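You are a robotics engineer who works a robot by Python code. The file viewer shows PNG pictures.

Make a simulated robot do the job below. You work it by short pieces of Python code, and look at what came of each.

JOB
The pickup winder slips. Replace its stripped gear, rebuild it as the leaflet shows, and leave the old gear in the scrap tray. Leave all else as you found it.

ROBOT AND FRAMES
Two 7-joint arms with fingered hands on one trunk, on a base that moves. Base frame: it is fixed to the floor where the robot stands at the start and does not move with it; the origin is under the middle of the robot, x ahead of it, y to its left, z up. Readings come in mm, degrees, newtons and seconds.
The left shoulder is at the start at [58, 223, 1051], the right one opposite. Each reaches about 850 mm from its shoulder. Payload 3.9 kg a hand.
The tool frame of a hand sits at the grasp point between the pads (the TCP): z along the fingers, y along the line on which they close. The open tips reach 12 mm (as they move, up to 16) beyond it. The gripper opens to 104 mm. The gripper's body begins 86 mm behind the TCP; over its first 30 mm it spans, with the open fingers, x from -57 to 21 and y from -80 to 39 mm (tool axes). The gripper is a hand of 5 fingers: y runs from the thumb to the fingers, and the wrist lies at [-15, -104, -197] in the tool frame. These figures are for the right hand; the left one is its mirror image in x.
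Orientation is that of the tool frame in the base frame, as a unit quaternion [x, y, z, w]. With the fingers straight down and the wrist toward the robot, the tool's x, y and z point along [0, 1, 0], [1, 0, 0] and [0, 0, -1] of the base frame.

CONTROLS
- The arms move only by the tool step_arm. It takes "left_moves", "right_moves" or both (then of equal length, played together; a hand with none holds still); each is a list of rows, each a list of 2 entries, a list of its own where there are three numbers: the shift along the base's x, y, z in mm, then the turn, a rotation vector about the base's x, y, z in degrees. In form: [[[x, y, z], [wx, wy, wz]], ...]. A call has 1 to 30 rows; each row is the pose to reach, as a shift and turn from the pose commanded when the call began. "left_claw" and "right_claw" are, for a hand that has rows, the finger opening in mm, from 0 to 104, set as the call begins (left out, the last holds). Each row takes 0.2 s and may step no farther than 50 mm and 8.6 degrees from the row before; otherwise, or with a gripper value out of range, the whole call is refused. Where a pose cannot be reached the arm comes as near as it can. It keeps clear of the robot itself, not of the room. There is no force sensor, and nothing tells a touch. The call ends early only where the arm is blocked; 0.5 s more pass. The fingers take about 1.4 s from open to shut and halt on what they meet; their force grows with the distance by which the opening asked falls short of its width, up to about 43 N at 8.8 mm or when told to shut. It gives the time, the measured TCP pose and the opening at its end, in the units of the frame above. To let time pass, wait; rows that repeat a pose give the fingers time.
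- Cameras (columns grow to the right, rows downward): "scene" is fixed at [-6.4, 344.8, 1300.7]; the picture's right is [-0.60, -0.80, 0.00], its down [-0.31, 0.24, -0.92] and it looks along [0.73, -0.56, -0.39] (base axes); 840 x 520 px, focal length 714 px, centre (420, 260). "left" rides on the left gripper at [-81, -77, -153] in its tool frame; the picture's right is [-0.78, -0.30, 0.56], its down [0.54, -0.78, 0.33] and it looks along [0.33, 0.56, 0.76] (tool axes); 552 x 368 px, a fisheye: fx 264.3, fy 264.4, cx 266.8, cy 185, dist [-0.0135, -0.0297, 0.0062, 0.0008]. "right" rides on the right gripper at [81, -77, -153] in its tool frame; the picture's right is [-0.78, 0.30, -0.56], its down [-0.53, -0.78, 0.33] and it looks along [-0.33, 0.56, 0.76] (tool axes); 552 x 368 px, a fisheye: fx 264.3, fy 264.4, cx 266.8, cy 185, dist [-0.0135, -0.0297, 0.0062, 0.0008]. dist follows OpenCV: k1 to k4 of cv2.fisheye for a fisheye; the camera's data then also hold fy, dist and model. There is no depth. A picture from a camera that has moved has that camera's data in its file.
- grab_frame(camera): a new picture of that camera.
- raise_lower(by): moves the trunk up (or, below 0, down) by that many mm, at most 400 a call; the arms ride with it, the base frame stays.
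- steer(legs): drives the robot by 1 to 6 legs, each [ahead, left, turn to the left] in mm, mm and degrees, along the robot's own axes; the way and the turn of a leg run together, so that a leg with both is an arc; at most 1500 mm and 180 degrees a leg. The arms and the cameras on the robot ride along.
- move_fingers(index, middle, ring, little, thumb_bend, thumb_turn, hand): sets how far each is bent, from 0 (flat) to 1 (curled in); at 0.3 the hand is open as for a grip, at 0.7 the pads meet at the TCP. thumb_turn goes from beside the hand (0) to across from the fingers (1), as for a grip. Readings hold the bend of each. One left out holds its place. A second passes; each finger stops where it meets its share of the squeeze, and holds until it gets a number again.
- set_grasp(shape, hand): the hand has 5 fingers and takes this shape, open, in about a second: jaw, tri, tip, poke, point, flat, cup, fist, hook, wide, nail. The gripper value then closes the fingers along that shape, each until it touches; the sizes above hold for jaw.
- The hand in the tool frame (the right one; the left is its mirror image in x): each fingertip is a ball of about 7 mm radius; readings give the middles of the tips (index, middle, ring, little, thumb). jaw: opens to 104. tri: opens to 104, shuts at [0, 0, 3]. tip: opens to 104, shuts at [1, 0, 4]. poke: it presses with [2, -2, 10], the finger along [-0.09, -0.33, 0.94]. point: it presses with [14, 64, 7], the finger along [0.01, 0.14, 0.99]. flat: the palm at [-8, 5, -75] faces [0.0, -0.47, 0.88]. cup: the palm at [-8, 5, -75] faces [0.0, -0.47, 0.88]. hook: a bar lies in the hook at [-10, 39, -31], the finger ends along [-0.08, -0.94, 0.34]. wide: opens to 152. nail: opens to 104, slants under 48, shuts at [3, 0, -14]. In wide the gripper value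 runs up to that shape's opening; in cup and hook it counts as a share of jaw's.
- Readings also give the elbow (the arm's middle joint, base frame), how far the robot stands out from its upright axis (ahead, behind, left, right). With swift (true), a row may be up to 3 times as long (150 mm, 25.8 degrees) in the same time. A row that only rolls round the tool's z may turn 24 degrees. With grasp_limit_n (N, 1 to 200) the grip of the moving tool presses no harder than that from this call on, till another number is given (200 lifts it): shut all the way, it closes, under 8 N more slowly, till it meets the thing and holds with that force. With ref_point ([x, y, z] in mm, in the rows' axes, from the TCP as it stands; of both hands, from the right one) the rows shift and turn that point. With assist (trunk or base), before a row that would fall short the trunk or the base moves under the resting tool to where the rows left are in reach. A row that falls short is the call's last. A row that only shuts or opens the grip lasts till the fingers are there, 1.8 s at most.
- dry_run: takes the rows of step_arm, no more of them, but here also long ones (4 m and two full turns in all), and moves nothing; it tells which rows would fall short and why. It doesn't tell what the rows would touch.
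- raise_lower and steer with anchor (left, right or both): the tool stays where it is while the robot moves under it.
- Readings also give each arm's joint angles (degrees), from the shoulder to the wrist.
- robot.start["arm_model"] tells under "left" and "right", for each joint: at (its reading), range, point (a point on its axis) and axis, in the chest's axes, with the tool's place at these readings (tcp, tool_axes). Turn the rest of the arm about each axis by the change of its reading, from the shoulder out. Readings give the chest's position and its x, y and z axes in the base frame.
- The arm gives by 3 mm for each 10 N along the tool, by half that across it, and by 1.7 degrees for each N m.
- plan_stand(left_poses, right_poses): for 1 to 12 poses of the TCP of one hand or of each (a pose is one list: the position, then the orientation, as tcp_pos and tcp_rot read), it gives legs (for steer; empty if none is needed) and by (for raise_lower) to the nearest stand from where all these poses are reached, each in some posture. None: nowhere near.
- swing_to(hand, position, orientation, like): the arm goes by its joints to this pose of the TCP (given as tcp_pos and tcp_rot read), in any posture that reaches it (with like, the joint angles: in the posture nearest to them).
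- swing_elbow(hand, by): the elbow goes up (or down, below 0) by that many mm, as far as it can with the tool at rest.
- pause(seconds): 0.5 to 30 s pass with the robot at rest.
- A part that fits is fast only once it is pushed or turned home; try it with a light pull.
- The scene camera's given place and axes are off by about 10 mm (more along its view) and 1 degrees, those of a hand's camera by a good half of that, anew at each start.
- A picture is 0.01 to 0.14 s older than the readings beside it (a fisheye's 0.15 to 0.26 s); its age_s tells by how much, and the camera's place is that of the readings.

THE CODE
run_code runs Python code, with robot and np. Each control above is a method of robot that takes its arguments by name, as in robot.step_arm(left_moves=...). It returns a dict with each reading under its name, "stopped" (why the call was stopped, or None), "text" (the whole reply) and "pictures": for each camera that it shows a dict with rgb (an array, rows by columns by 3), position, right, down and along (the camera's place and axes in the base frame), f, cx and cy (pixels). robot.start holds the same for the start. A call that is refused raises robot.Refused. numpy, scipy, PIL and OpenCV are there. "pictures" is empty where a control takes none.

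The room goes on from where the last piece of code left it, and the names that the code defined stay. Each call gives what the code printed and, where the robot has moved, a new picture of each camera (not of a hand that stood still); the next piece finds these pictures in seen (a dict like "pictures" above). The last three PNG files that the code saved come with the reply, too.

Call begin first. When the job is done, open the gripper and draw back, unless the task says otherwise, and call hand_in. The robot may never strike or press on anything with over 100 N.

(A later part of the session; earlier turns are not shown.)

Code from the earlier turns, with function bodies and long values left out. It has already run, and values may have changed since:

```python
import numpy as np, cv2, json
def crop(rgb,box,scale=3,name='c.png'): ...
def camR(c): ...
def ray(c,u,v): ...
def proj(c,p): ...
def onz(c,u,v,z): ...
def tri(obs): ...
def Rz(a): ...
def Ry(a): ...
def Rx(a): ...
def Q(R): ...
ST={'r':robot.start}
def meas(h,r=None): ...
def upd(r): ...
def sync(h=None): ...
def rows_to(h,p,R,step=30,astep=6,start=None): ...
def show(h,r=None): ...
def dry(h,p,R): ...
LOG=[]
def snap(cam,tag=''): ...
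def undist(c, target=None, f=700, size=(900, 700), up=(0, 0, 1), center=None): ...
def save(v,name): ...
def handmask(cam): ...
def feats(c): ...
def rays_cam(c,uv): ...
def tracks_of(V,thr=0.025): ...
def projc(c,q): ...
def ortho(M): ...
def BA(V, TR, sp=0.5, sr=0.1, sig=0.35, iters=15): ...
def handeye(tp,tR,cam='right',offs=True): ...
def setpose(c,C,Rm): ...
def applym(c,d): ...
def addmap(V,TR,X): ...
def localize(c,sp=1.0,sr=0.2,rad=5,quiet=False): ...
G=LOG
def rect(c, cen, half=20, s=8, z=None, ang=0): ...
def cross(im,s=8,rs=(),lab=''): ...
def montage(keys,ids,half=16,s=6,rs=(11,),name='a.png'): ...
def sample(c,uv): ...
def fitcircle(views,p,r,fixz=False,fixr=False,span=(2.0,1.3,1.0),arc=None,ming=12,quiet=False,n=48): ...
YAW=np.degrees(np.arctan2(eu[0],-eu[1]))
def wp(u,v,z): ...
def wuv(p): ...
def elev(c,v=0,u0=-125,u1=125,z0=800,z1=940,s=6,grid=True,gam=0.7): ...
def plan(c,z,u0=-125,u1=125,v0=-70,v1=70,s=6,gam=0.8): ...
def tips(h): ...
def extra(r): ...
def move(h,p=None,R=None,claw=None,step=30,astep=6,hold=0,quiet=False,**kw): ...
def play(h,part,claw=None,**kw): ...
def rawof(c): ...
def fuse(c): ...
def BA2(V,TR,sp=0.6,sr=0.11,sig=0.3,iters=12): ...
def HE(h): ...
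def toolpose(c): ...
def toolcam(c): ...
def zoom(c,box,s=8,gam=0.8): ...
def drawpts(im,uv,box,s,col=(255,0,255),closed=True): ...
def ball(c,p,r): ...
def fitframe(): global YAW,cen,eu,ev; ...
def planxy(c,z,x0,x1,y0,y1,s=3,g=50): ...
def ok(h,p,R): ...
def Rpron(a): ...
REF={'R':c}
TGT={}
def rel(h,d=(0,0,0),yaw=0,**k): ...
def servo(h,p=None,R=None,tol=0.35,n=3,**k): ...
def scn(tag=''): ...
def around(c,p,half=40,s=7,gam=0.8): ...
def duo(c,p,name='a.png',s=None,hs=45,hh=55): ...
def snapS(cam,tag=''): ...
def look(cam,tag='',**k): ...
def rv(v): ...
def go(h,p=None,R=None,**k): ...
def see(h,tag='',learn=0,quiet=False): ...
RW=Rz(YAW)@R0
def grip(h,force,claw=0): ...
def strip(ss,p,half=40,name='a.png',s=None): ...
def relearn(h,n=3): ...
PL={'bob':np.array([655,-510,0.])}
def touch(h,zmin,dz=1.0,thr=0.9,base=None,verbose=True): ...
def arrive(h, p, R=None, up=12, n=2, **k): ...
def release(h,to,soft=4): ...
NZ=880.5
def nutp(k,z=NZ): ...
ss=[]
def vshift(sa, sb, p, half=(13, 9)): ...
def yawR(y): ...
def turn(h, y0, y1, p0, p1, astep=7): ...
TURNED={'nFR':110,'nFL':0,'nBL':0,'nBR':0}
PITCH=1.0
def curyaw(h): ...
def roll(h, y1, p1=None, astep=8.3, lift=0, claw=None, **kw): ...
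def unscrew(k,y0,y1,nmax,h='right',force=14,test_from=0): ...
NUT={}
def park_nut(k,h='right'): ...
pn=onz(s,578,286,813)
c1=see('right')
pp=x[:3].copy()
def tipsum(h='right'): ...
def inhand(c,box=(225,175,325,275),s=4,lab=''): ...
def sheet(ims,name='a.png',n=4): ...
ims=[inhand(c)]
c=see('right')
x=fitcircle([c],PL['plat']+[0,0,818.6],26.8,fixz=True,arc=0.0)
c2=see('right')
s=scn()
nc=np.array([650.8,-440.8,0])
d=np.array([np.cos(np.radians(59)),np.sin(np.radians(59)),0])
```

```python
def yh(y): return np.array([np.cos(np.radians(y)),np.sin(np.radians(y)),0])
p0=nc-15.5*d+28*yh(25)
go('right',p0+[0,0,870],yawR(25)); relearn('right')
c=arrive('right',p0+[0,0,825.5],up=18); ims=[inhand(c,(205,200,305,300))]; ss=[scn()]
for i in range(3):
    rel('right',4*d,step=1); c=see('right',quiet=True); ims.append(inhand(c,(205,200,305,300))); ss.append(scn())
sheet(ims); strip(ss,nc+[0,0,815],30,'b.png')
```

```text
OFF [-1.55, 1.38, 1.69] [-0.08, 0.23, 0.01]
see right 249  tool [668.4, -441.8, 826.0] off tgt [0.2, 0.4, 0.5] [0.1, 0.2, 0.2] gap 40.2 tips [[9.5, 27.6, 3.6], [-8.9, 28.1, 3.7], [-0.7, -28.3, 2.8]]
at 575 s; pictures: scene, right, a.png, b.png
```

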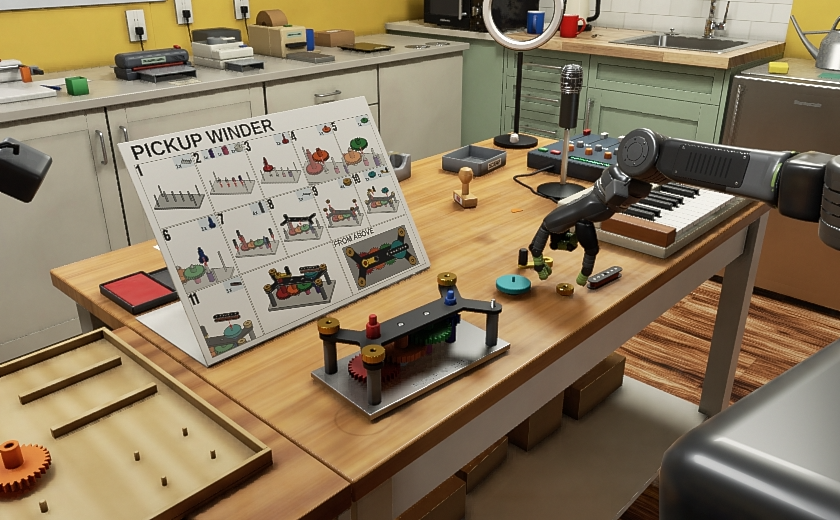

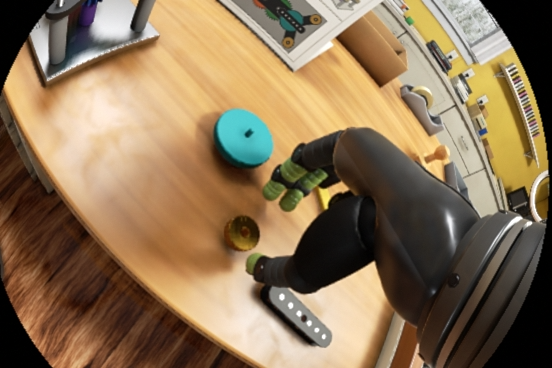

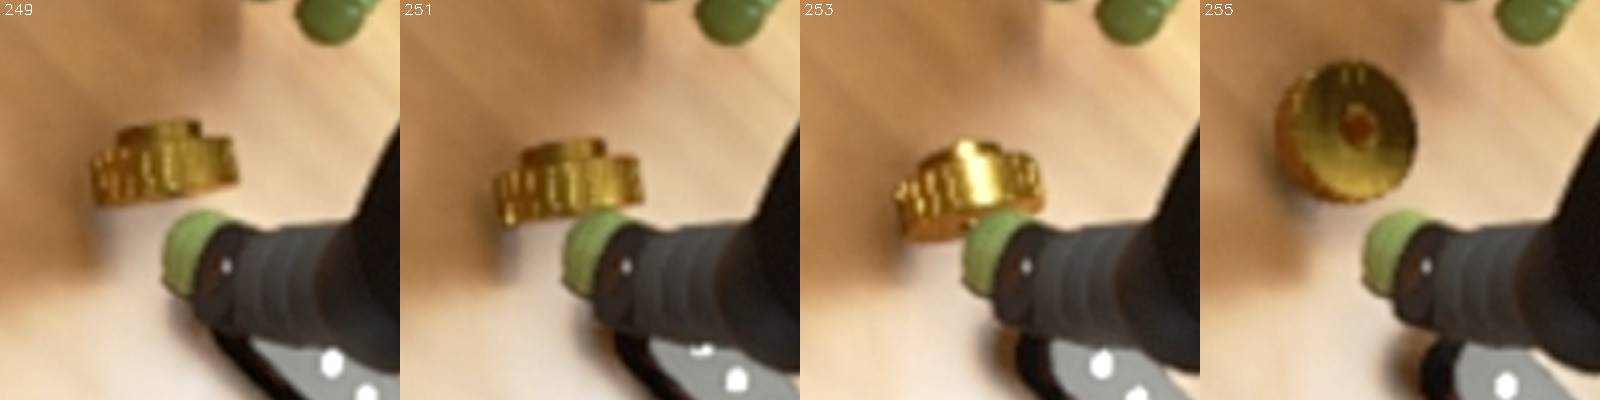

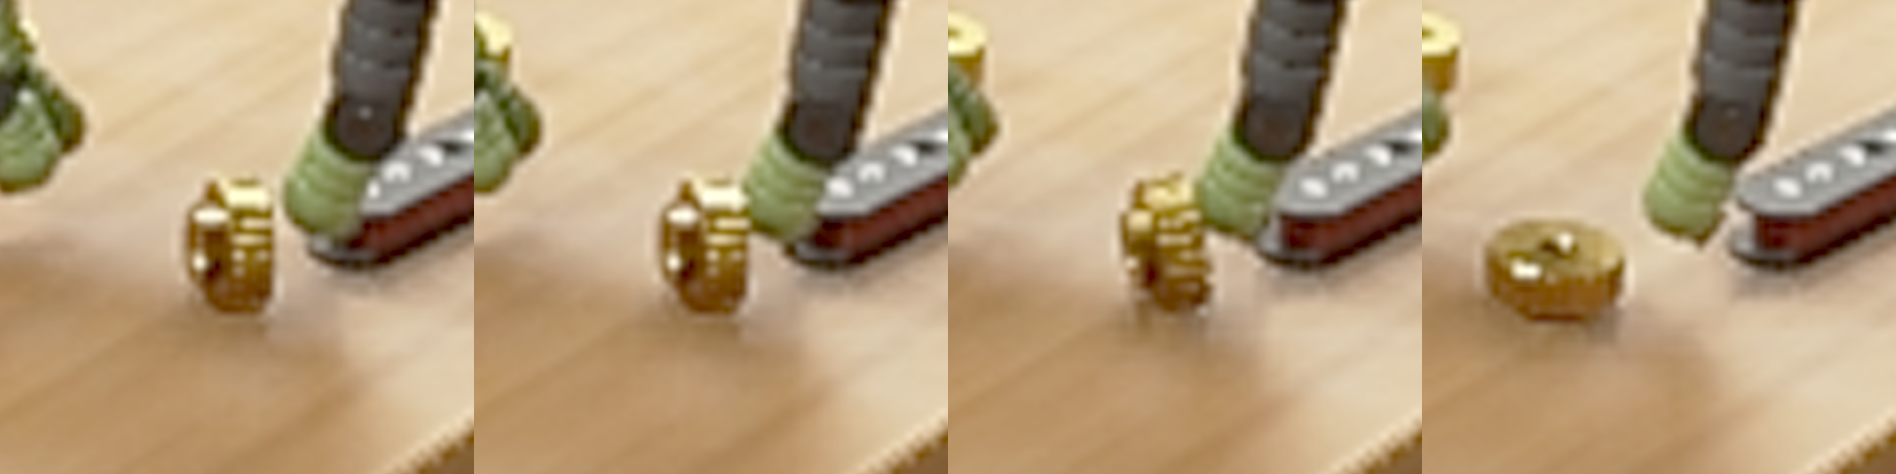

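```python
def findnut(c,p,z=813.6,show_=False):
    x=fitcircle([c],np.r_[p[:2],z],12.9,fixz=True,fixr=True,span=(3,2,1.2),arc=0.3,ming=8); return x[:3]
def nut_in_tool(c,zt=0.3):
    # centre of the nut's top face in the tool frame, for an assumed depth zt; uses a mirrored z so that fitcircle applies
    tc=toolcam(c); F=np.diag([1,-1,-1.]); tc['position']=F@tc['position']
    for k in('right','down','along'): tc[k]=F@tc[k]
    return tc
def fit_in_tool(c,r,zt,p=(0,0),arc=0.3,**k):
    tc=nut_in_tool(c); x=fitcircle([tc],np.array([p[0],-p[1],-zt]),r,fixz=True,arc=arc,quiet=True,**{'fixr':True,**k}); return np.array([x[0],-x[1],-x[2],x[3]])
def rect_tool(c,zt,half=22,s=9,rs=(12.9,3.8),lab=''):
    # plan view in the tool frame: up = tool y
    return cross(rect(nut_in_tool(c),[0,0,-zt],half,s,ang=-90),s,rs,f"{c['id']} {lab}")
pn=onz(c,243,231,813.6); pn=findnut(c,pn)
go('right',np.r_[pn[:2],840],RW); c=see('right',learn=0.5); pn=findnut(c,pn)
c=arrive('right',np.r_[pn[:2],813.4],up=10); ims=[rect_tool(c,0)]
for g in (27,23.5,20):
    go('right',claw=g,grasp_limit_n=12); c=see('right',quiet=True); print(g,tipsum()); ims.append(rect_tool(c,0,lab=str(g)))
rel('right',[0,0,1.8]); c=see('right'); ims.append(rect_tool(c,0,lab='up'))
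for i in range(3):
    upd(robot.pause(seconds=3)); c=see('right',quiet=True); print(tipsum()); ims.append(rect_tool(c,0,lab='wait'))
sheet(ims)
```

```text
circle [660.56, -424.45, 813.6, 12.9] n 28 mad 0.09
see right 257  tool [661.3, -424.9, 840.0] off tgt [0.8, -0.4, -0.0] [-0.2, 0.1, -0.2] gap 40.2 tips [[9.5, 27.6, 3.6], [-8.9, 28.1, 3.7], [-0.7, -28.3, 2.8]]
circle [661.09, -424.2, 813.6, 12.9] n 29 mad 0.2
see right 260  tool [660.4, -423.6, 813.5] off tgt [-0.7, 0.6, 0.1] [0.2, -0.1, 0.4] gap 40.2 tips [[9.5, 27.6, 3.6], [-8.9, 28.1, 3.7], [-0.7, -28.3, 2.8]]
27 (26.5, [[9.3, 20.7, 3.4], [-9.0, 20.7, 4.3], [-0.1, -21.4, 3.3]], [0.59, 0.6, 0.95, 0.96, 0.6, 1.0])
23.5 (24.0, [[9.0, 19.7, 4.1], [-9.0, 19.1, 4.8], [0.3, -20.3, 2.4]], [0.61, 0.61, 0.95, 0.96, 0.61, 1.0])
20 (20.5, [[9.1, 16.4, 4.0], [-8.6, 18.7, 4.7], [0.6, -16.1, 3.3]], [0.62, 0.62, 0.99, 1.0, 0.62, 1.0])
see right 264  tool [660.1, -423.5, 814.5] off tgt [-1.0, 0.7, -0.7] [0.2, -0.2, 0.4] gap 19.4 tips [[9.1, 16.4, 4.0], [-8.6, 18.7, 4.7], [-0.2, -18.1, 3.2]]
(19.6, [[9.1, 16.4, 4.0], [-8.0, 17.6, 4.4], [-0.2, -18.1, 3.2]], [0.62, 0.61, 0.97, 0.98, 0.63, 1.0])
(20.5, [[9.3, 16.9, 3.9], [-8.0, 17.6, 4.4], [-0.1, -17.7, 2.4]], [0.62, 0.62, 0.97, 0.99, 0.62, 1.0])
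(19.1, [[9.3, 16.9, 3.9], [-9.1, 18.8, 4.1], [-0.1, -17.7, 2.4]], [0.62, 0.61, 0.96, 0.97, 0.63, 1.0])
at 597 s; pictures: scene, right, a.png
```

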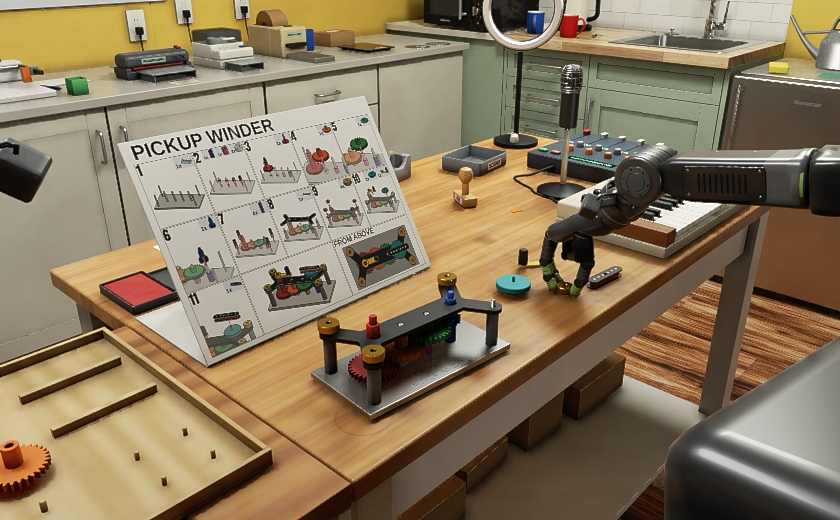

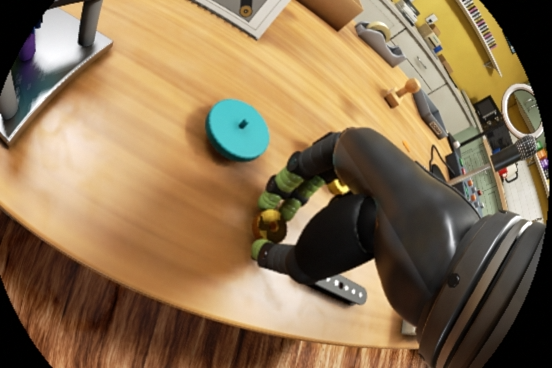

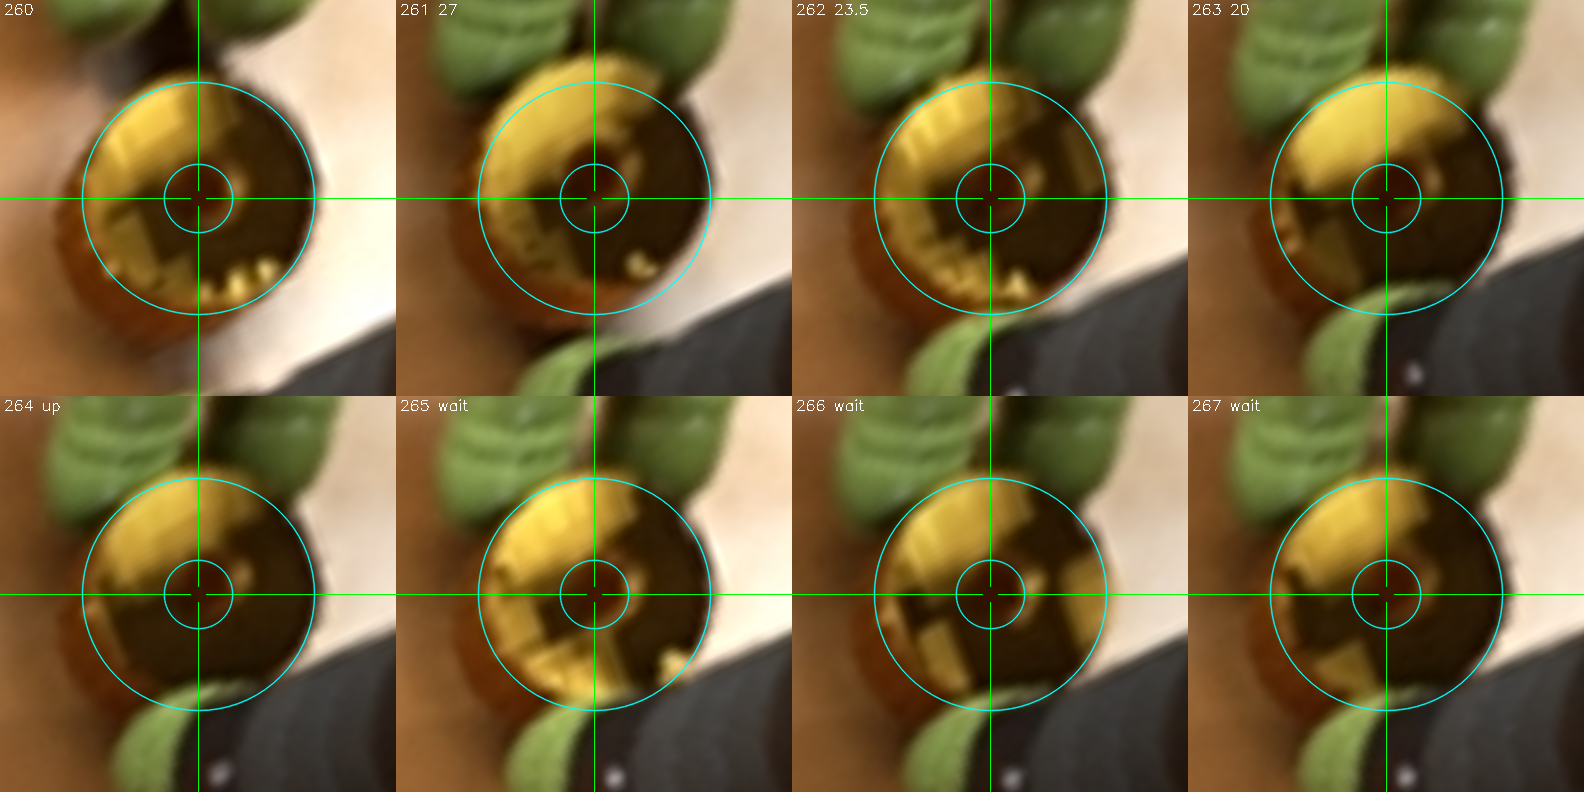

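```python
rel('right',[0,0,3]); c=see('right'); ims=[rect_tool(c,0,lab='up')]; print(fit_in_tool(c,12.9,0))
go('right',[640,-390,818],step=10); c=see('right'); ims.append(rect_tool(c,0)); print(fit_in_tool(c,12.9,0))
roll('right',-45); c=see('right'); ims.append(rect_tool(c,0)); print(fit_in_tool(c,12.9,0))
roll('right',50); c=see('right'); ims.append(rect_tool(c,0)); print(fit_in_tool(c,12.9,0))
roll('right',YAW); go('right',PL['nFR']+[0,0,818],step=20); c=see('right'); ims.append(rect_tool(c,0)); print(fit_in_tool(c,12.9,0))
upd(robot.pause(seconds=10)); c=see('right'); ims.append(rect_tool(c,0)); print(fit_in_tool(c,12.9,0))
sheet(ims,n=3); s=scn(); save(around(s,PL['nFR']+[0,0,812],35,10),'b.png')
```

```text
see right 268  tool [660.6, -424.0, 818.2] off tgt [-0.5, 0.2, -0.0] [0.3, -0.2, 0.4] gap 19.1 tips [[9.3, 16.9, 3.9], [-9.1, 18.8, 4.1], [-0.1, -17.7, 2.4]]
[-0.8  0.8 -0.  12.9]
see right 269  tool [640.4, -390.1, 818.6] off tgt [0.4, -0.1, 0.6] [0.2, -0.2, 0.4] gap 19.1 tips [[9.3, 16.9, 3.9], [-9.1, 18.8, 4.1], [-0.1, -17.7, 2.4]]
[ 0.3 -2.  -0.  12.9]
few matches 4
see right 270  tool [639.4, -388.9, 819.2] off tgt [-0.6, 1.1, 1.2] [0.1, -0.3, 0.3] gap 18.8 tips [[9.3, 16.9, 3.9], [-9.0, 17.8, 3.7], [-0.1, -17.7, 2.4]]
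[ 1.  -2.4 -0.  12.9]
see right 271  tool [640.2, -390.1, 817.3] off tgt [0.2, -0.1, -0.7] [0.2, 0.5, 0.2] gap 18.8 tips [[9.3, 16.9, 3.9], [-9.0, 17.8, 3.7], [-0.1, -17.7, 2.4]]
[ 0.5 -1.5 -0.  12.9]
see right 272  tool [618.9, -304.8, 817.9] off tgt [0.9, 0.2, -0.1] [0.2, -0.2, 0.3] gap 18.8 tips [[9.3, 16.9, 3.9], [-8.9, 19.3, 4.4], [-0.1, -17.7, 2.4]]
[ 0.9 -1.7 -0.  12.9]
see right 273  tool [619.0, -304.9, 817.8] off tgt [1.0, 0.1, -0.2] [0.2, -0.1, 0.3] gap 18.8 tips [[9.3, 16.9, 3.9], [-8.9, 19.3, 4.4], [-0.1, -17.7, 2.4]]
[ 0.4 -2.1 -0.  12.9]
at 620 s; pictures: scene, right, a.png, b.png
```

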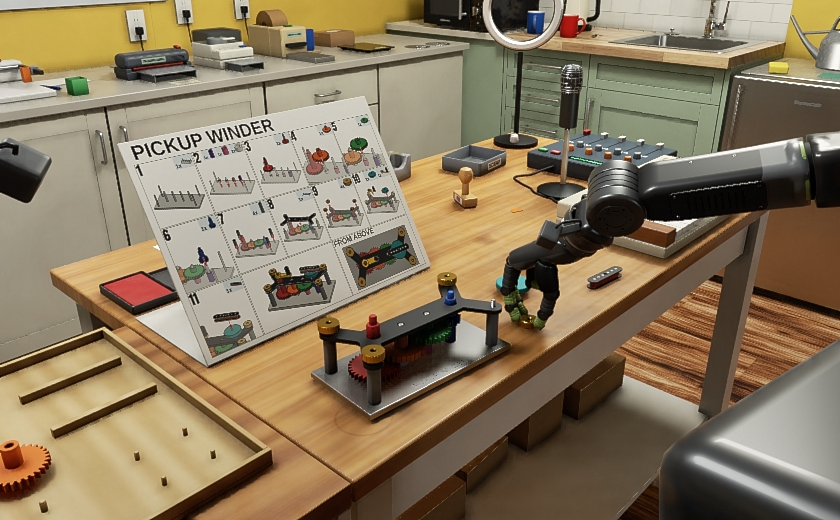

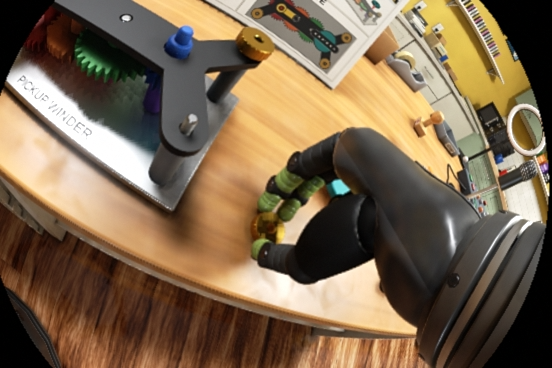

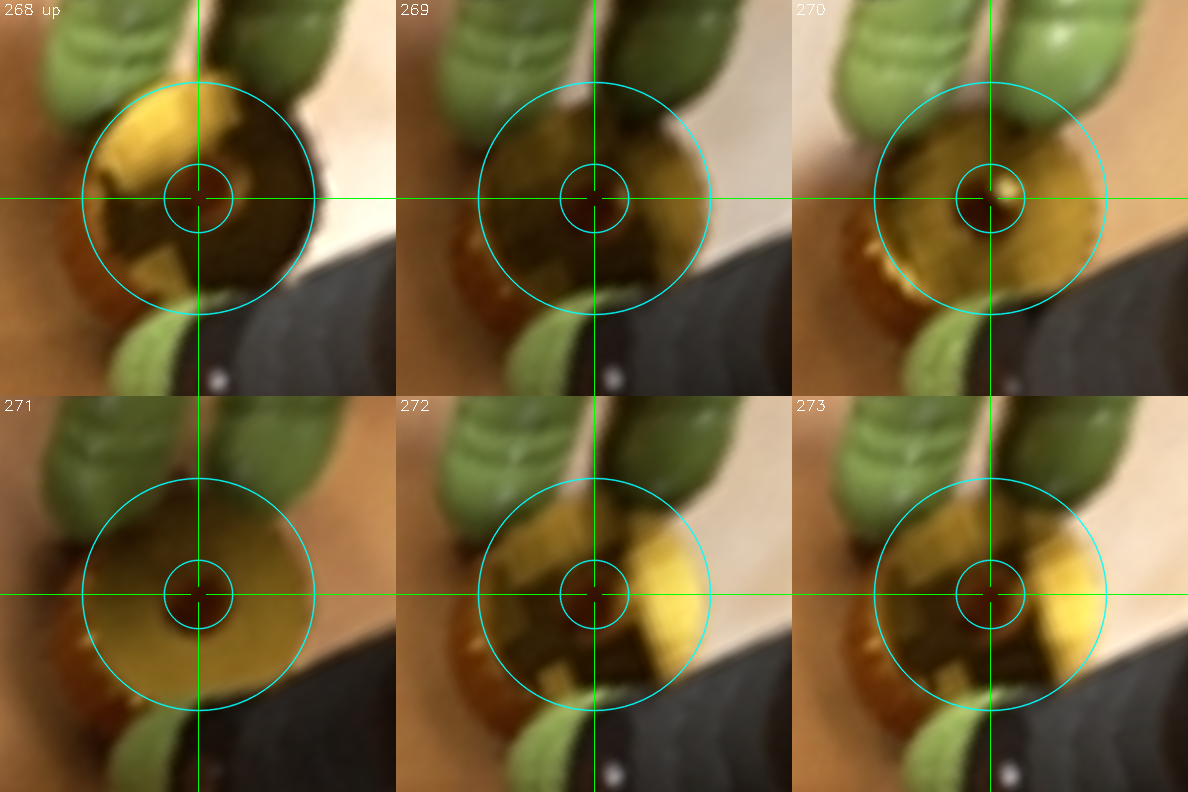

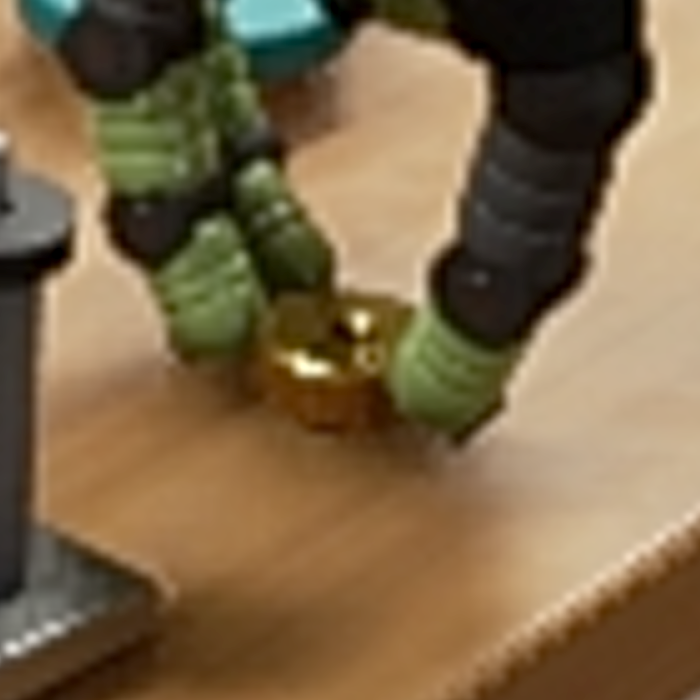

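```python
go('right',PL['nFR']+[0,0,814],step=2); go('right',claw=38); go('right',PL['nFR']+[0,0,835],step=8); c=see('right',learn=0.5); pn=findnut(c,PL['nFR'])
c=arrive('right',np.r_[pn[:2],812.4],up=8); ims=[rect_tool(c,-1.2)]
go('right',claw=30); go('right',claw=16,grasp_limit_n=14); c=see('right'); ims.append(rect_tool(c,-1.2)); print(fit_in_tool(c,12.9,-1.2))
rel('right',[0,0,4],step=2); c=see('right'); ims.append(rect_tool(c,-1.2,lab='up')); print(fit_in_tool(c,12.9,-1.2))
go('right',[640,-390,816.4],step=20); c=see('right'); ims.append(rect_tool(c,-1.2)); print(fit_in_tool(c,12.9,-1.2))
roll('right',-45); c=see('right'); ims.append(rect_tool(c,-1.2)); print(fit_in_tool(c,12.9,-1.2))
roll('right',50); c=see('right'); ims.append(rect_tool(c,-1.2)); print(fit_in_tool(c,12.9,-1.2))
roll('right',YAW); go('right',PL['nFR']+[0,0,816.4],step=20); c=see('right'); ims.append(rect_tool(c,-1.2)); print(fit_in_tool(c,12.9,-1.2))
upd(robot.pause(seconds=10)); c=see('right'); ims.append(rect_tool(c,-1.2)); print(fit_in_tool(c,12.9,-1.2))
sheet(ims,n=4); s=scn(); save(around(s,PL['nFR']+[0,0,812],35,10),'b.png')
```

```text
see right 275  tool [618.7, -304.9, 834.1] off tgt [0.7, 0.1, -0.9] [0.3, -0.2, 0.3] gap 35.5 tips [[8.8, 26.6, 4.3], [-8.9, 26.5, 4.1], [-0.5, -26.7, 3.6]]
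circle [619.65, -306.96, 813.6, 12.9] n 29 mad 0.18
see right 278  tool [620.1, -306.7, 812.7] off tgt [0.5, 0.2, 0.3] [0.0, 0.0, 0.1] gap 35.5 tips [[8.8, 26.6, 4.3], [-8.9, 26.5, 4.1], [-0.5, -26.7, 3.6]]
see right 279  tool [620.1, -306.9, 812.6] off tgt [0.5, 0.1, 0.2] [0.0, 0.0, 0.1] gap 18.1 tips [[8.7, 16.6, 4.6], [-9.0, 15.8, 4.2], [-0.5, -15.4, 2.9]]
[ 0.5  0.9 -1.2 12.9]
see right 280  tool [620.2, -306.9, 816.3] off tgt [0.5, 0.0, -0.1] [0.0, 0.0, 0.1] gap 18.3 tips [[9.0, 16.3, 3.5], [-9.0, 15.8, 4.2], [1.3, -17.6, 3.2]]
[ 0.4  0.4 -1.2 12.9]
see right 281  tool [640.3, -390.0, 816.0] off tgt [0.3, 0.0, -0.4] [0.1, -0.0, 0.1] gap 18.4 tips [[7.8, 17.1, 4.2], [-9.0, 15.8, 4.2], [0.0, -15.3, 3.5]]
[ 0.3  0.7 -1.2 12.9]
few matches 6
see right 282  tool [641.6, -389.6, 816.4] off tgt [1.6, 0.4, -0.0] [-0.0, -0.2, 0.2] gap 18.4 tips [[9.6, 15.5, 3.9], [-9.0, 15.8, 4.2], [0.1, -16.7, 3.2]]
[ 0.2  0.6 -1.2 12.9]
see right 283  tool [640.3, -389.5, 816.1] off tgt [0.3, 0.5, -0.3] [0.4, -0.1, 0.1] gap 18.4 tips [[9.6, 15.5, 3.9], [-9.0, 15.8, 4.2], [0.1, -16.7, 3.2]]
[ 0.1  0.5 -1.2 12.9]
see right 284  tool [617.5, -304.8, 816.9] off tgt [-0.5, 0.2, 0.5] [-0.1, 0.0, 0.2] gap 18.4 tips [[9.6, 15.5, 3.9], [-9.0, 15.8, 4.2], [0.1, -16.7, 3.2]]
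[ 0.1  0.3 -1.2 12.9]
see right 285  tool [617.5, -304.8, 816.9] off tgt [-0.5, 0.2, 0.5] [-0.1, 0.0, 0.2] gap 17.8 tips [[9.0, 15.9, 3.8], [-8.2, 15.8, 4.6], [0.1, -16.7, 3.2]]
[ 0.8 -0.  -1.2 12.9]
at 656 s; pictures: scene, a.png, b.png
```

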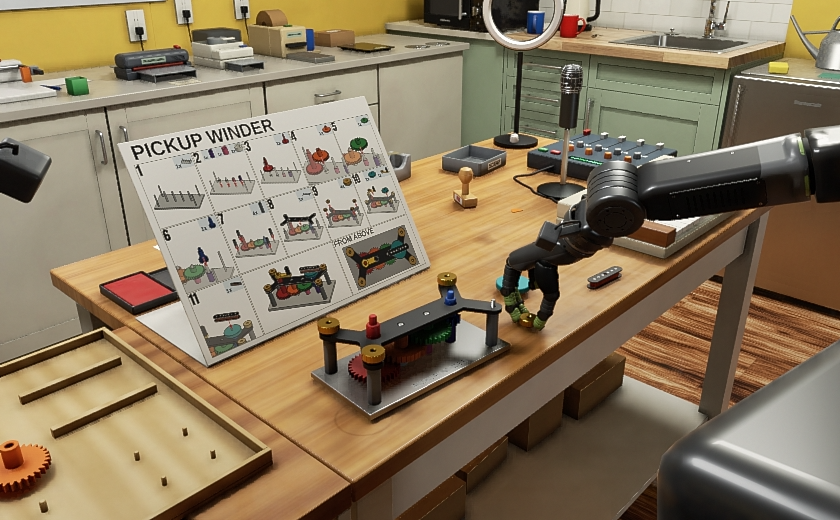

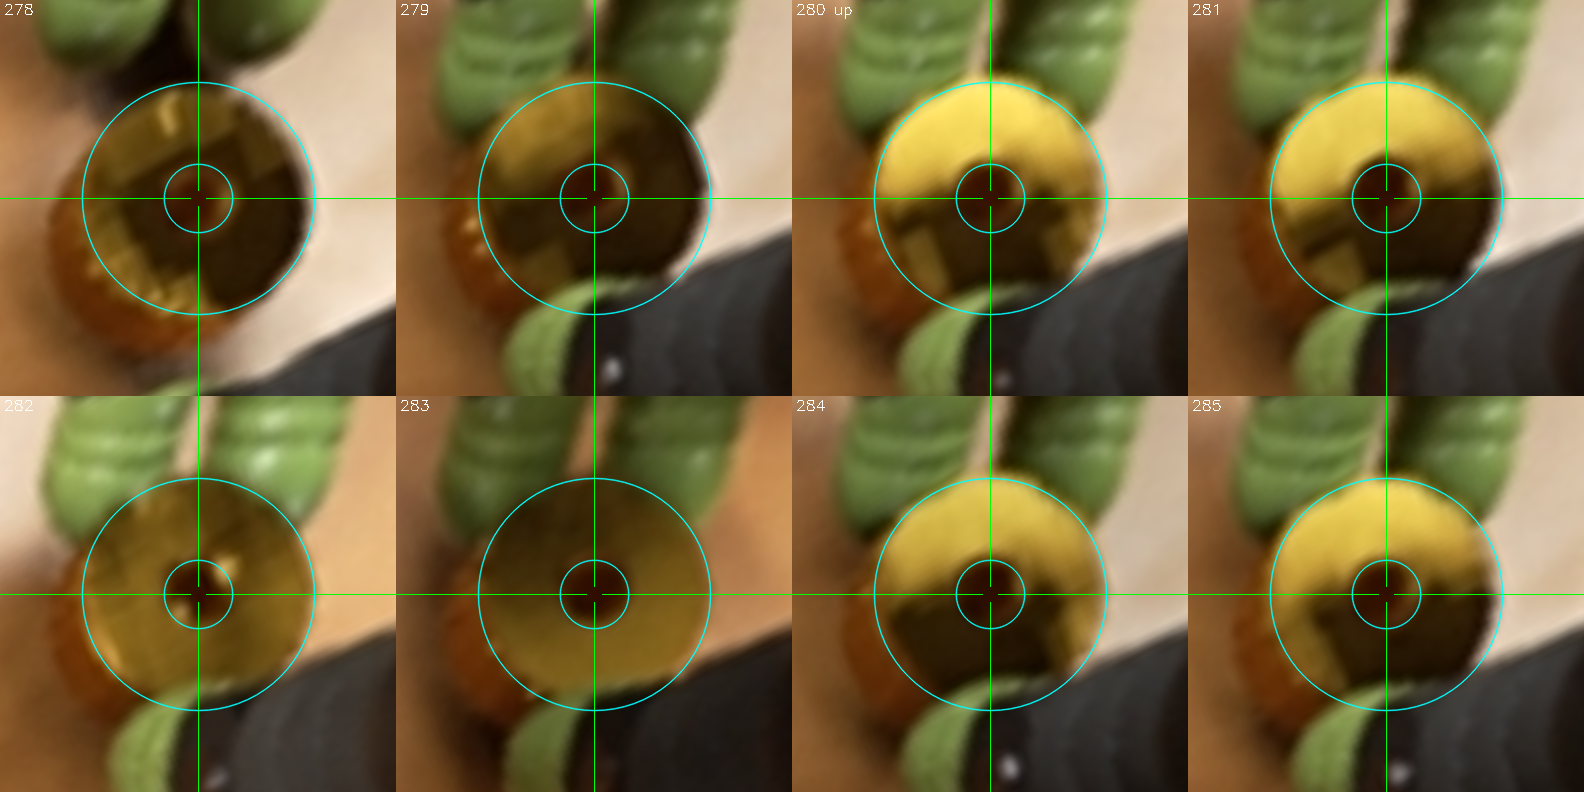

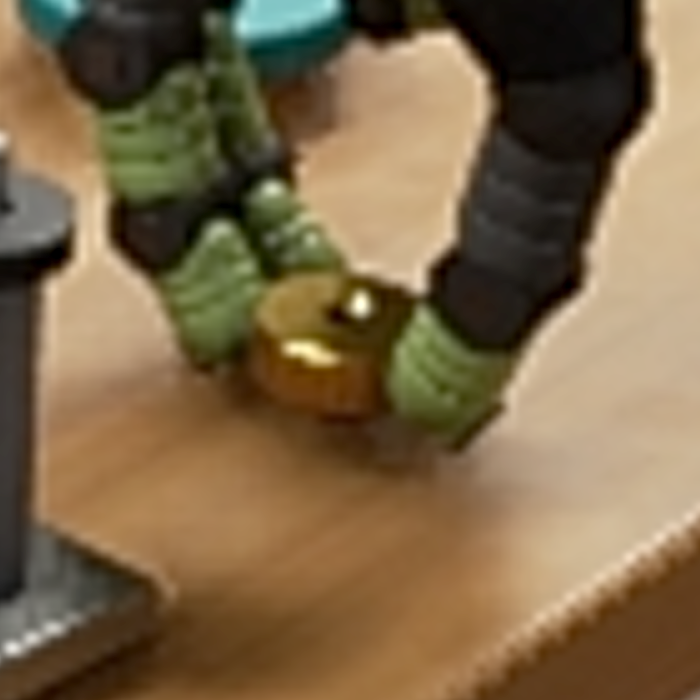

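```python
go('right',PL['nFR']+[0,0,812.5],step=2); go('right',claw=38); go('right',PL['nFR']+[0,0,835],step=8); c=see('right',learn=0.5); NUT['nFR']=findnut(c,PL['nFR'])
go('right',PL['nFR']+[0,0,930])
for k in ('nBR','nFL','nBL'):
    print(k,[ (y,ok('right',nutp(k),yawR(y))[:12]) for y in (-70,-60,-50,70,80,90,100)])
def strokes(k,y0,y1,n,h='right',force=14,claw=14):
    for i in range(n):
        z0=NZ-0.4+PITCH*min(TURNED[k],1440)/360; z1=NZ-0.4+PITCH*min(TURNED[k]+y1-y0,1440)/360+0.3
        high=TGT[h][0][2]>z0+8
        roll(h,y0,nutp(k,z0+(15 if high else 0)))
        if high or i%3==0: c=see(h,learn=0.5,quiet=True); go(h,nutp(k,z0),step=5)
        go(h,claw=claw,grasp_limit_n=force); TURNED[k]+=y1-y0
        roll(h,y1,nutp(k,z1)); print(k,TURNED[k],ST['r'][h+'_finger_gap'],end='; ')
        go(h,claw=40)
def nutcheck(name='a.png'):
    s=scn(); print({k:vshift(REF['scene'],s,nutp(k,878),(11,7)) for k in ['nFR','nBR','nFL','nBL']},'base',vshift(REF['scene'],s,wp(-112,-55,811),(8,6)),vshift(REF['scene'],s,wp(112,-55,811),(8,6))); return s
go('right',nutp('nBR',930),RW)
strokes('nBR',-50,70,1)
go('right',nutp('nBR',925),step=10); s=nutcheck(); strip([REF['scene'],s],nutp('nBR',870),25,'a.png',s=12)
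```

```text
see right 287  tool [618.4, -304.5, 835.4] off tgt [0.4, 0.5, 0.4] [-0.1, 0.0, 0.2] gap 36.5 tips [[8.9, 25.8, 4.1], [-9.0, 25.3, 3.6], [-0.2, -27.1, 2.6]]
circle [618.55, -305.38, 813.6, 12.9] n 29 mad 0.12
nBR [(-70, 'every row is'), (-60, 'every row is'), (-50, 'every row is'), (70, 'every row is'), (80, 'every row is'), (90, 'right hand w'), (100, 'right hand w')]
nFL [(-70, 'every row is'), (-60, 'every row is'), (-50, 'every row is'), (70, 'every row is'), (80, 'every row is'), (90, 'every row is'), (100, 'every row is')]
nBL [(-70, 'right hand w'), (-60, 'every row is'), (-50, 'every row is'), (70, 'every row is'), (80, 'every row is'), (90, 'right hand w'), (100, 'right hand w')]
nBR 120 21.0; {'nFR': (-3.0, np.float64(0.26)), 'nBR': (0.6, np.float64(0.54)), 'nFL': (-0.0, np.float64(1.0)), 'nBL': (-0.0, np.float64(1.0))} base (-0.05, np.float64(0.89)) (-0.0, np.float64(0.99))
at 676 s; pictures: scene, right, a.png
```

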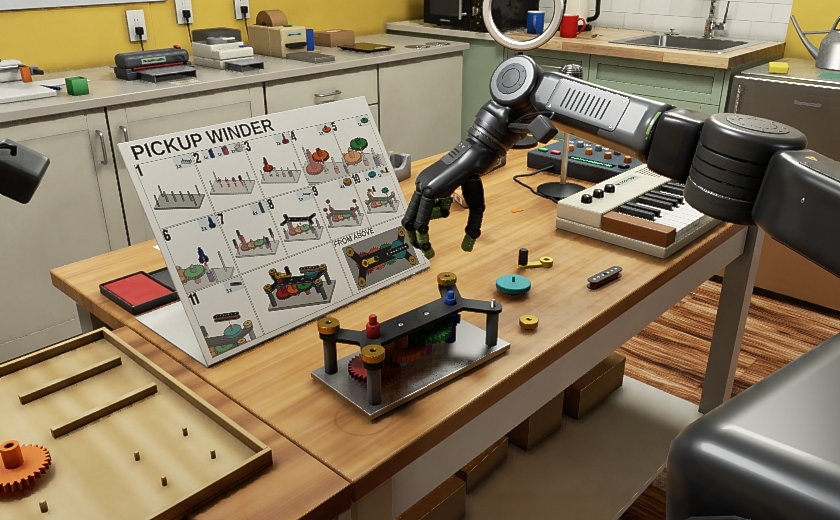

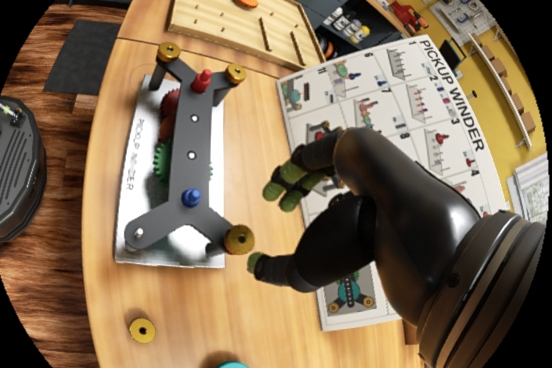

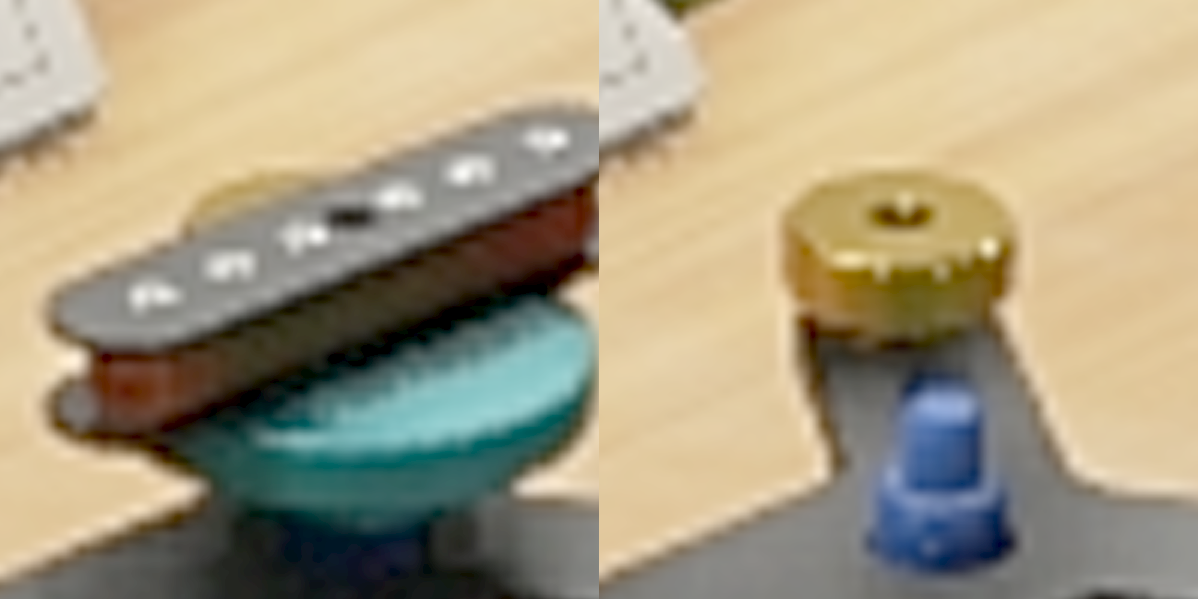

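```python
print([(c['id']) for c in LOG[172:182] if c['cam']=='scene'])
REF['scene2']=G[175]
def nutcheck():
    s=scn(); r=REF['scene2']; f=lambda t:(t[0],float(t[1]))
    print({k:f(vshift(r,s,nutp(k,878),(11,7))) for k in ['nFR','nBR','nFL','nBL']},'base',f(vshift(r,s,wp(-112,-55,811),(8,6))),f(vshift(r,s,wp(112,-55,811),(8,6)))); return s
nutcheck()
strokes('nBR',-65,70,6)
go('right',nutp('nBR',925),step=10); s=nutcheck(); strip([REF['scene2'],s],nutp('nBR',870),25,'a.png',s=12)
```

```text
[174, 175, 180]
{'nFR': (11.95, 0.32), 'nBR': (0.3, 0.94), 'nFL': (-0.0, 1.0), 'nBL': (-0.0, 1.0)} base (-0.05, 0.88) (0.1, 0.96)
nBR 255 16.4; nBR 390 17.3; nBR 525 20.4; nBR 660 20.8; nBR 795 20.6; nBR 930 17.9; {'nFR': (11.95, 0.33), 'nBR': (2.8, 0.93), 'nFL': (-0.05, 1.0), 'nBL': (-0.0, 1.0)} base (-0.05, 0.86) (0.1, 0.96)
at 750 s; pictures: scene, a.png
```

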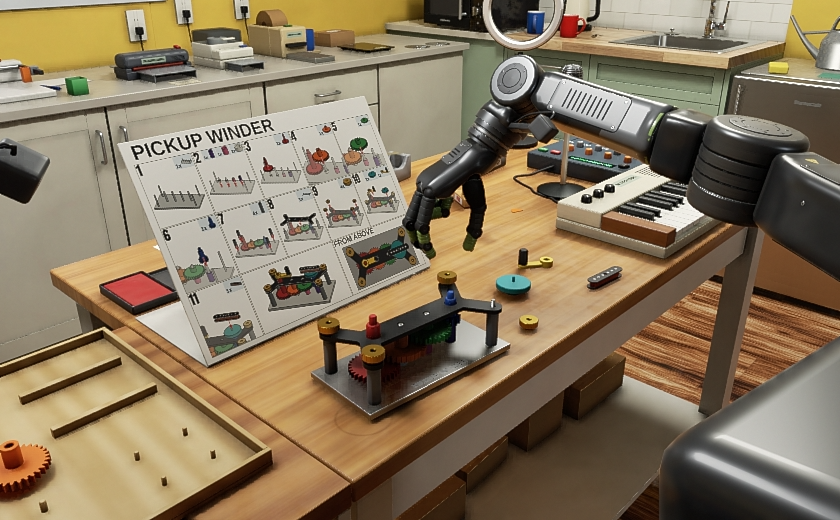

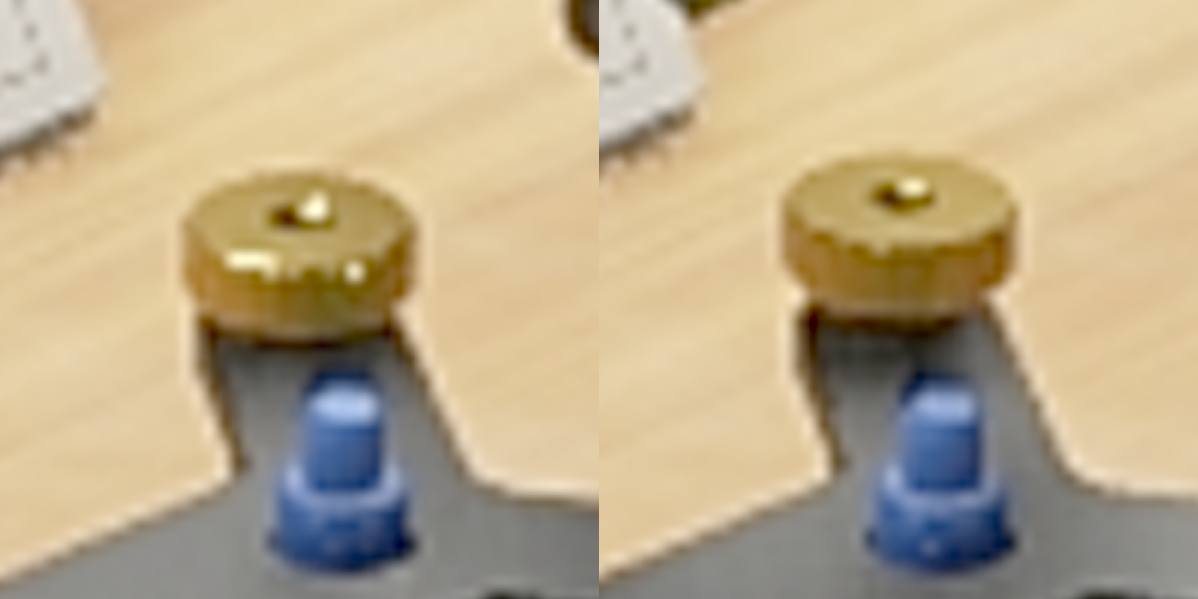

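```python
strokes('nBR',-65,70,5)
go('right',nutp('nBR',925),step=10); s=nutcheck()
def lift_test(k,rise=4.0,h='right'):
    roll(h,YAW,nutp(k,915)); c=arrive(h,nutp(k,880.2+rise-1.2),up=14); ims=[rect_tool(c,-1.2)]
    go(h,claw=30); go(h,claw=16,grasp_limit_n=14); c=see(h); ims.append(rect_tool(c,-1.2)); print(fit_in_tool(c,12.9,-1.2))
    for d in (2,2):
        rel(h,[0,0,d]); c=see(h); ims.append(rect_tool(c,-1.2)); print(fit_in_tool(c,12.9,-1.2))
        if c['P'][2]-TGT[h][0][2]<-1.3: print('STILL ENGAGED'); rel(h,[0,0,-d]); sheet(ims); return False
    sheet(ims); return True
print(lift_test('nBR'))
```

```text
nBR 1065 18.8; nBR 1200 18.1; nBR 1335 21.0; nBR 1470 18.7; nBR 1605 18.7; {'nFR': (11.95, 0.32), 'nBR': (4.2, 0.92), 'nFL': (-0.05, 1.0), 'nBL': (-0.0, 1.0)} base (-0.05, 0.89) (0.1, 0.96)
see right 299  tool [687.7, -212.4, 882.6] off tgt [-0.3, -0.1, -0.4] [0.1, 0.1, 0.0] gap 40.5 tips [[8.8, 27.8, 4.3], [-8.3, 26.9, 2.8], [-0.4, -27.9, 2.3]]
see right 300  tool [687.7, -212.5, 882.5] off tgt [-0.3, -0.1, -0.5] [0.0, 0.1, 0.0] gap 20.0 tips [[9.2, 16.4, 4.1], [-9.7, 14.5, 3.0], [-0.1, -17.1, 2.7]]
[-0.6  0.9 -1.2 12.9]
see right 301  tool [688.2, -212.5, 884.4] off tgt [0.2, -0.2, -0.6] [0.1, 0.1, 0.0] gap 19.8 tips [[9.2, 16.4, 4.1], [-9.7, 14.5, 3.0], [-0.1, -17.1, 2.7]]
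[-0.5  0.8 -1.2 12.9]
see right 302  tool [687.7, -211.8, 886.5] off tgt [-0.3, 0.5, -0.5] [0.0, 0.1, 0.0] gap 19.8 tips [[9.2, 16.4, 4.1], [-9.7, 14.5, 3.0], [-0.1, -17.1, 2.7]]
[-0.6  0.8 -1.2 12.9]
True
at 821 s; pictures: scene, right, a.png
```

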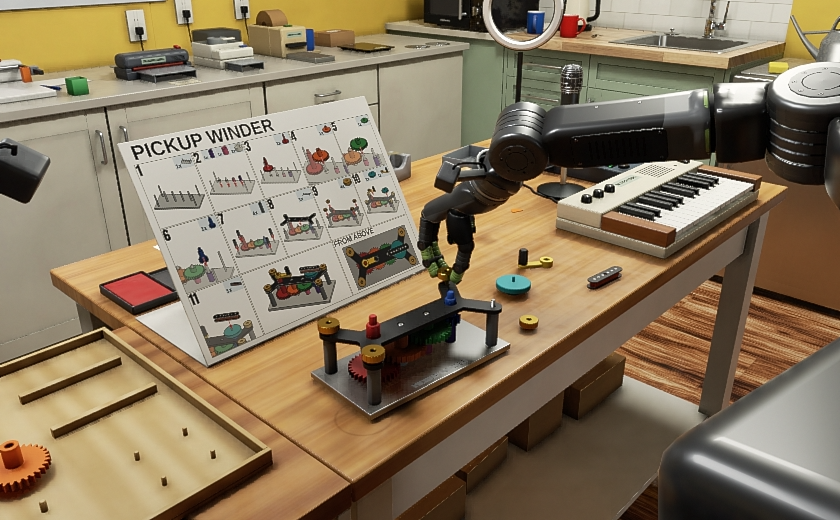

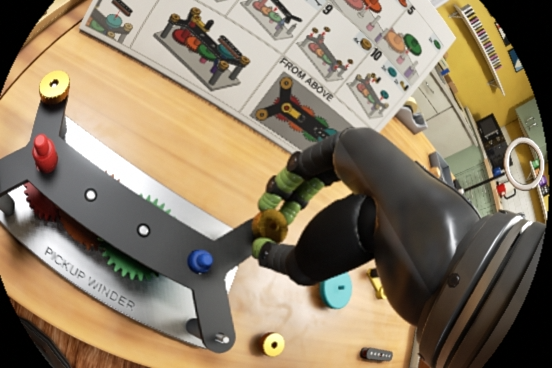

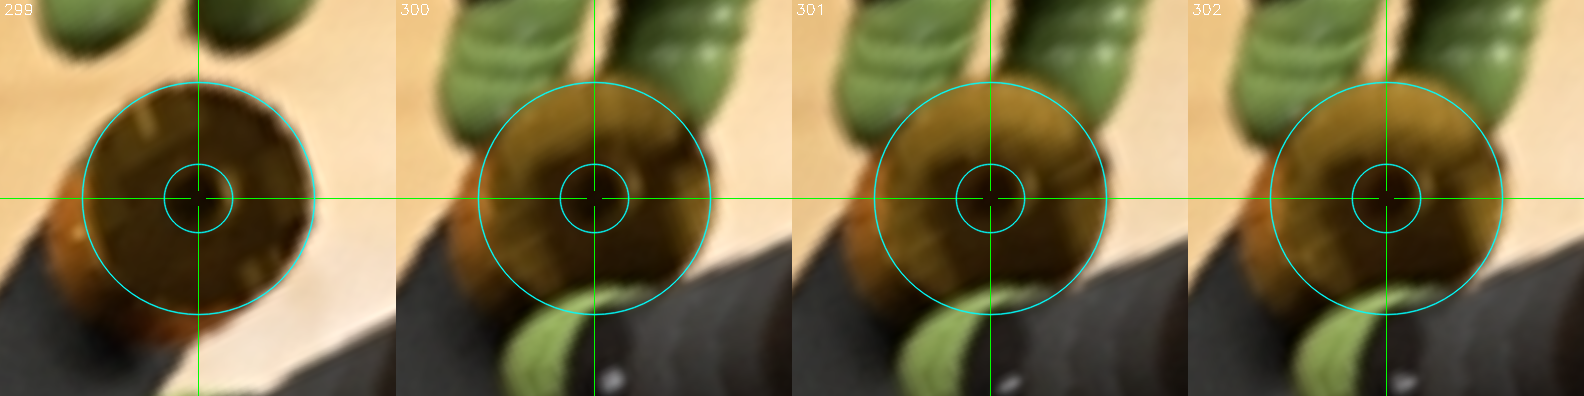

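```python
PL.update(nBR=np.array([700,-292,0.]),nFL=np.array([560,35,0.]),nBL=np.array([665,45,0.]))
def park_nut(k,h='right',zc=903):
    p=PL[k]; go(h,nutp(k,894),step=3); c=see(h,quiet=True); ims=[rect_tool(c,-1.2)]
    if ST['r'][h+'_finger_gap']<13: raise RuntimeError('lost')
    go(h,nutp(k,zc),step=8); go(h,p+[0,0,zc],step=15); go(h,p+[0,0,820],step=15); c=see(h,learn=0.6); ims.append(rect_tool(c,-1.2))
    go(h,p+[0,0,812.4],step=3); c=see(h); ims.append(rect_tool(c,-1.2))
    go(h,claw=38); go(h,p+[0,0,835],step=8); c=see(h,learn=0.5); NUT[k]=findnut(c,p)
    ims.append(cross(rect(c,NUT[k],22,9,ang=YAW),9,(12.9,))); sheet(ims); go(h,p+[0,0,930],step=25)
park_nut('nBR')
go('right',nutp('nFL',930),RW)
strokes('nFL',-60,90,4)
go('right',nutp('nFL',950),step=10); s=nutcheck()
```

```text
see right 304  tool [700.3, -292.2, 819.7] off tgt [0.3, -0.2, -0.3] [-0.2, -0.2, -0.0] gap 19.5 tips [[7.4, 15.9, 4.3], [-8.1, 15.2, 2.9], [0.2, -16.8, 2.2]]
see right 305  tool [700.3, -292.1, 812.4] off tgt [0.3, -0.1, 0.0] [-0.2, -0.2, -0.0] gap 19.5 tips [[7.4, 15.9, 4.3], [-8.1, 15.2, 2.9], [0.2, -16.8, 2.2]]
see right 306  tool [700.1, -292.1, 834.9] off tgt [0.1, -0.1, -0.1] [-0.2, -0.2, -0.0] gap 38.4 tips [[8.2, 26.2, 4.0], [-9.4, 26.5, 3.8], [0.0, -25.7, 3.0]]
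circle [700.36, -291.86, 813.6, 12.9] n 29 mad 0.23
nFL 150 21.0; nFL 300 18.3; nFL 450 18.9; nFL 600 17.8; {'nFR': (11.95, 0.34), 'nBR': (-0.25, 0.65), 'nFL': (1.7, 0.95), 'nBL': (0.15, 0.97)} base (0.4, 0.87) (0.1, 0.95)
at 885 s; pictures: scene, right, a.png
```

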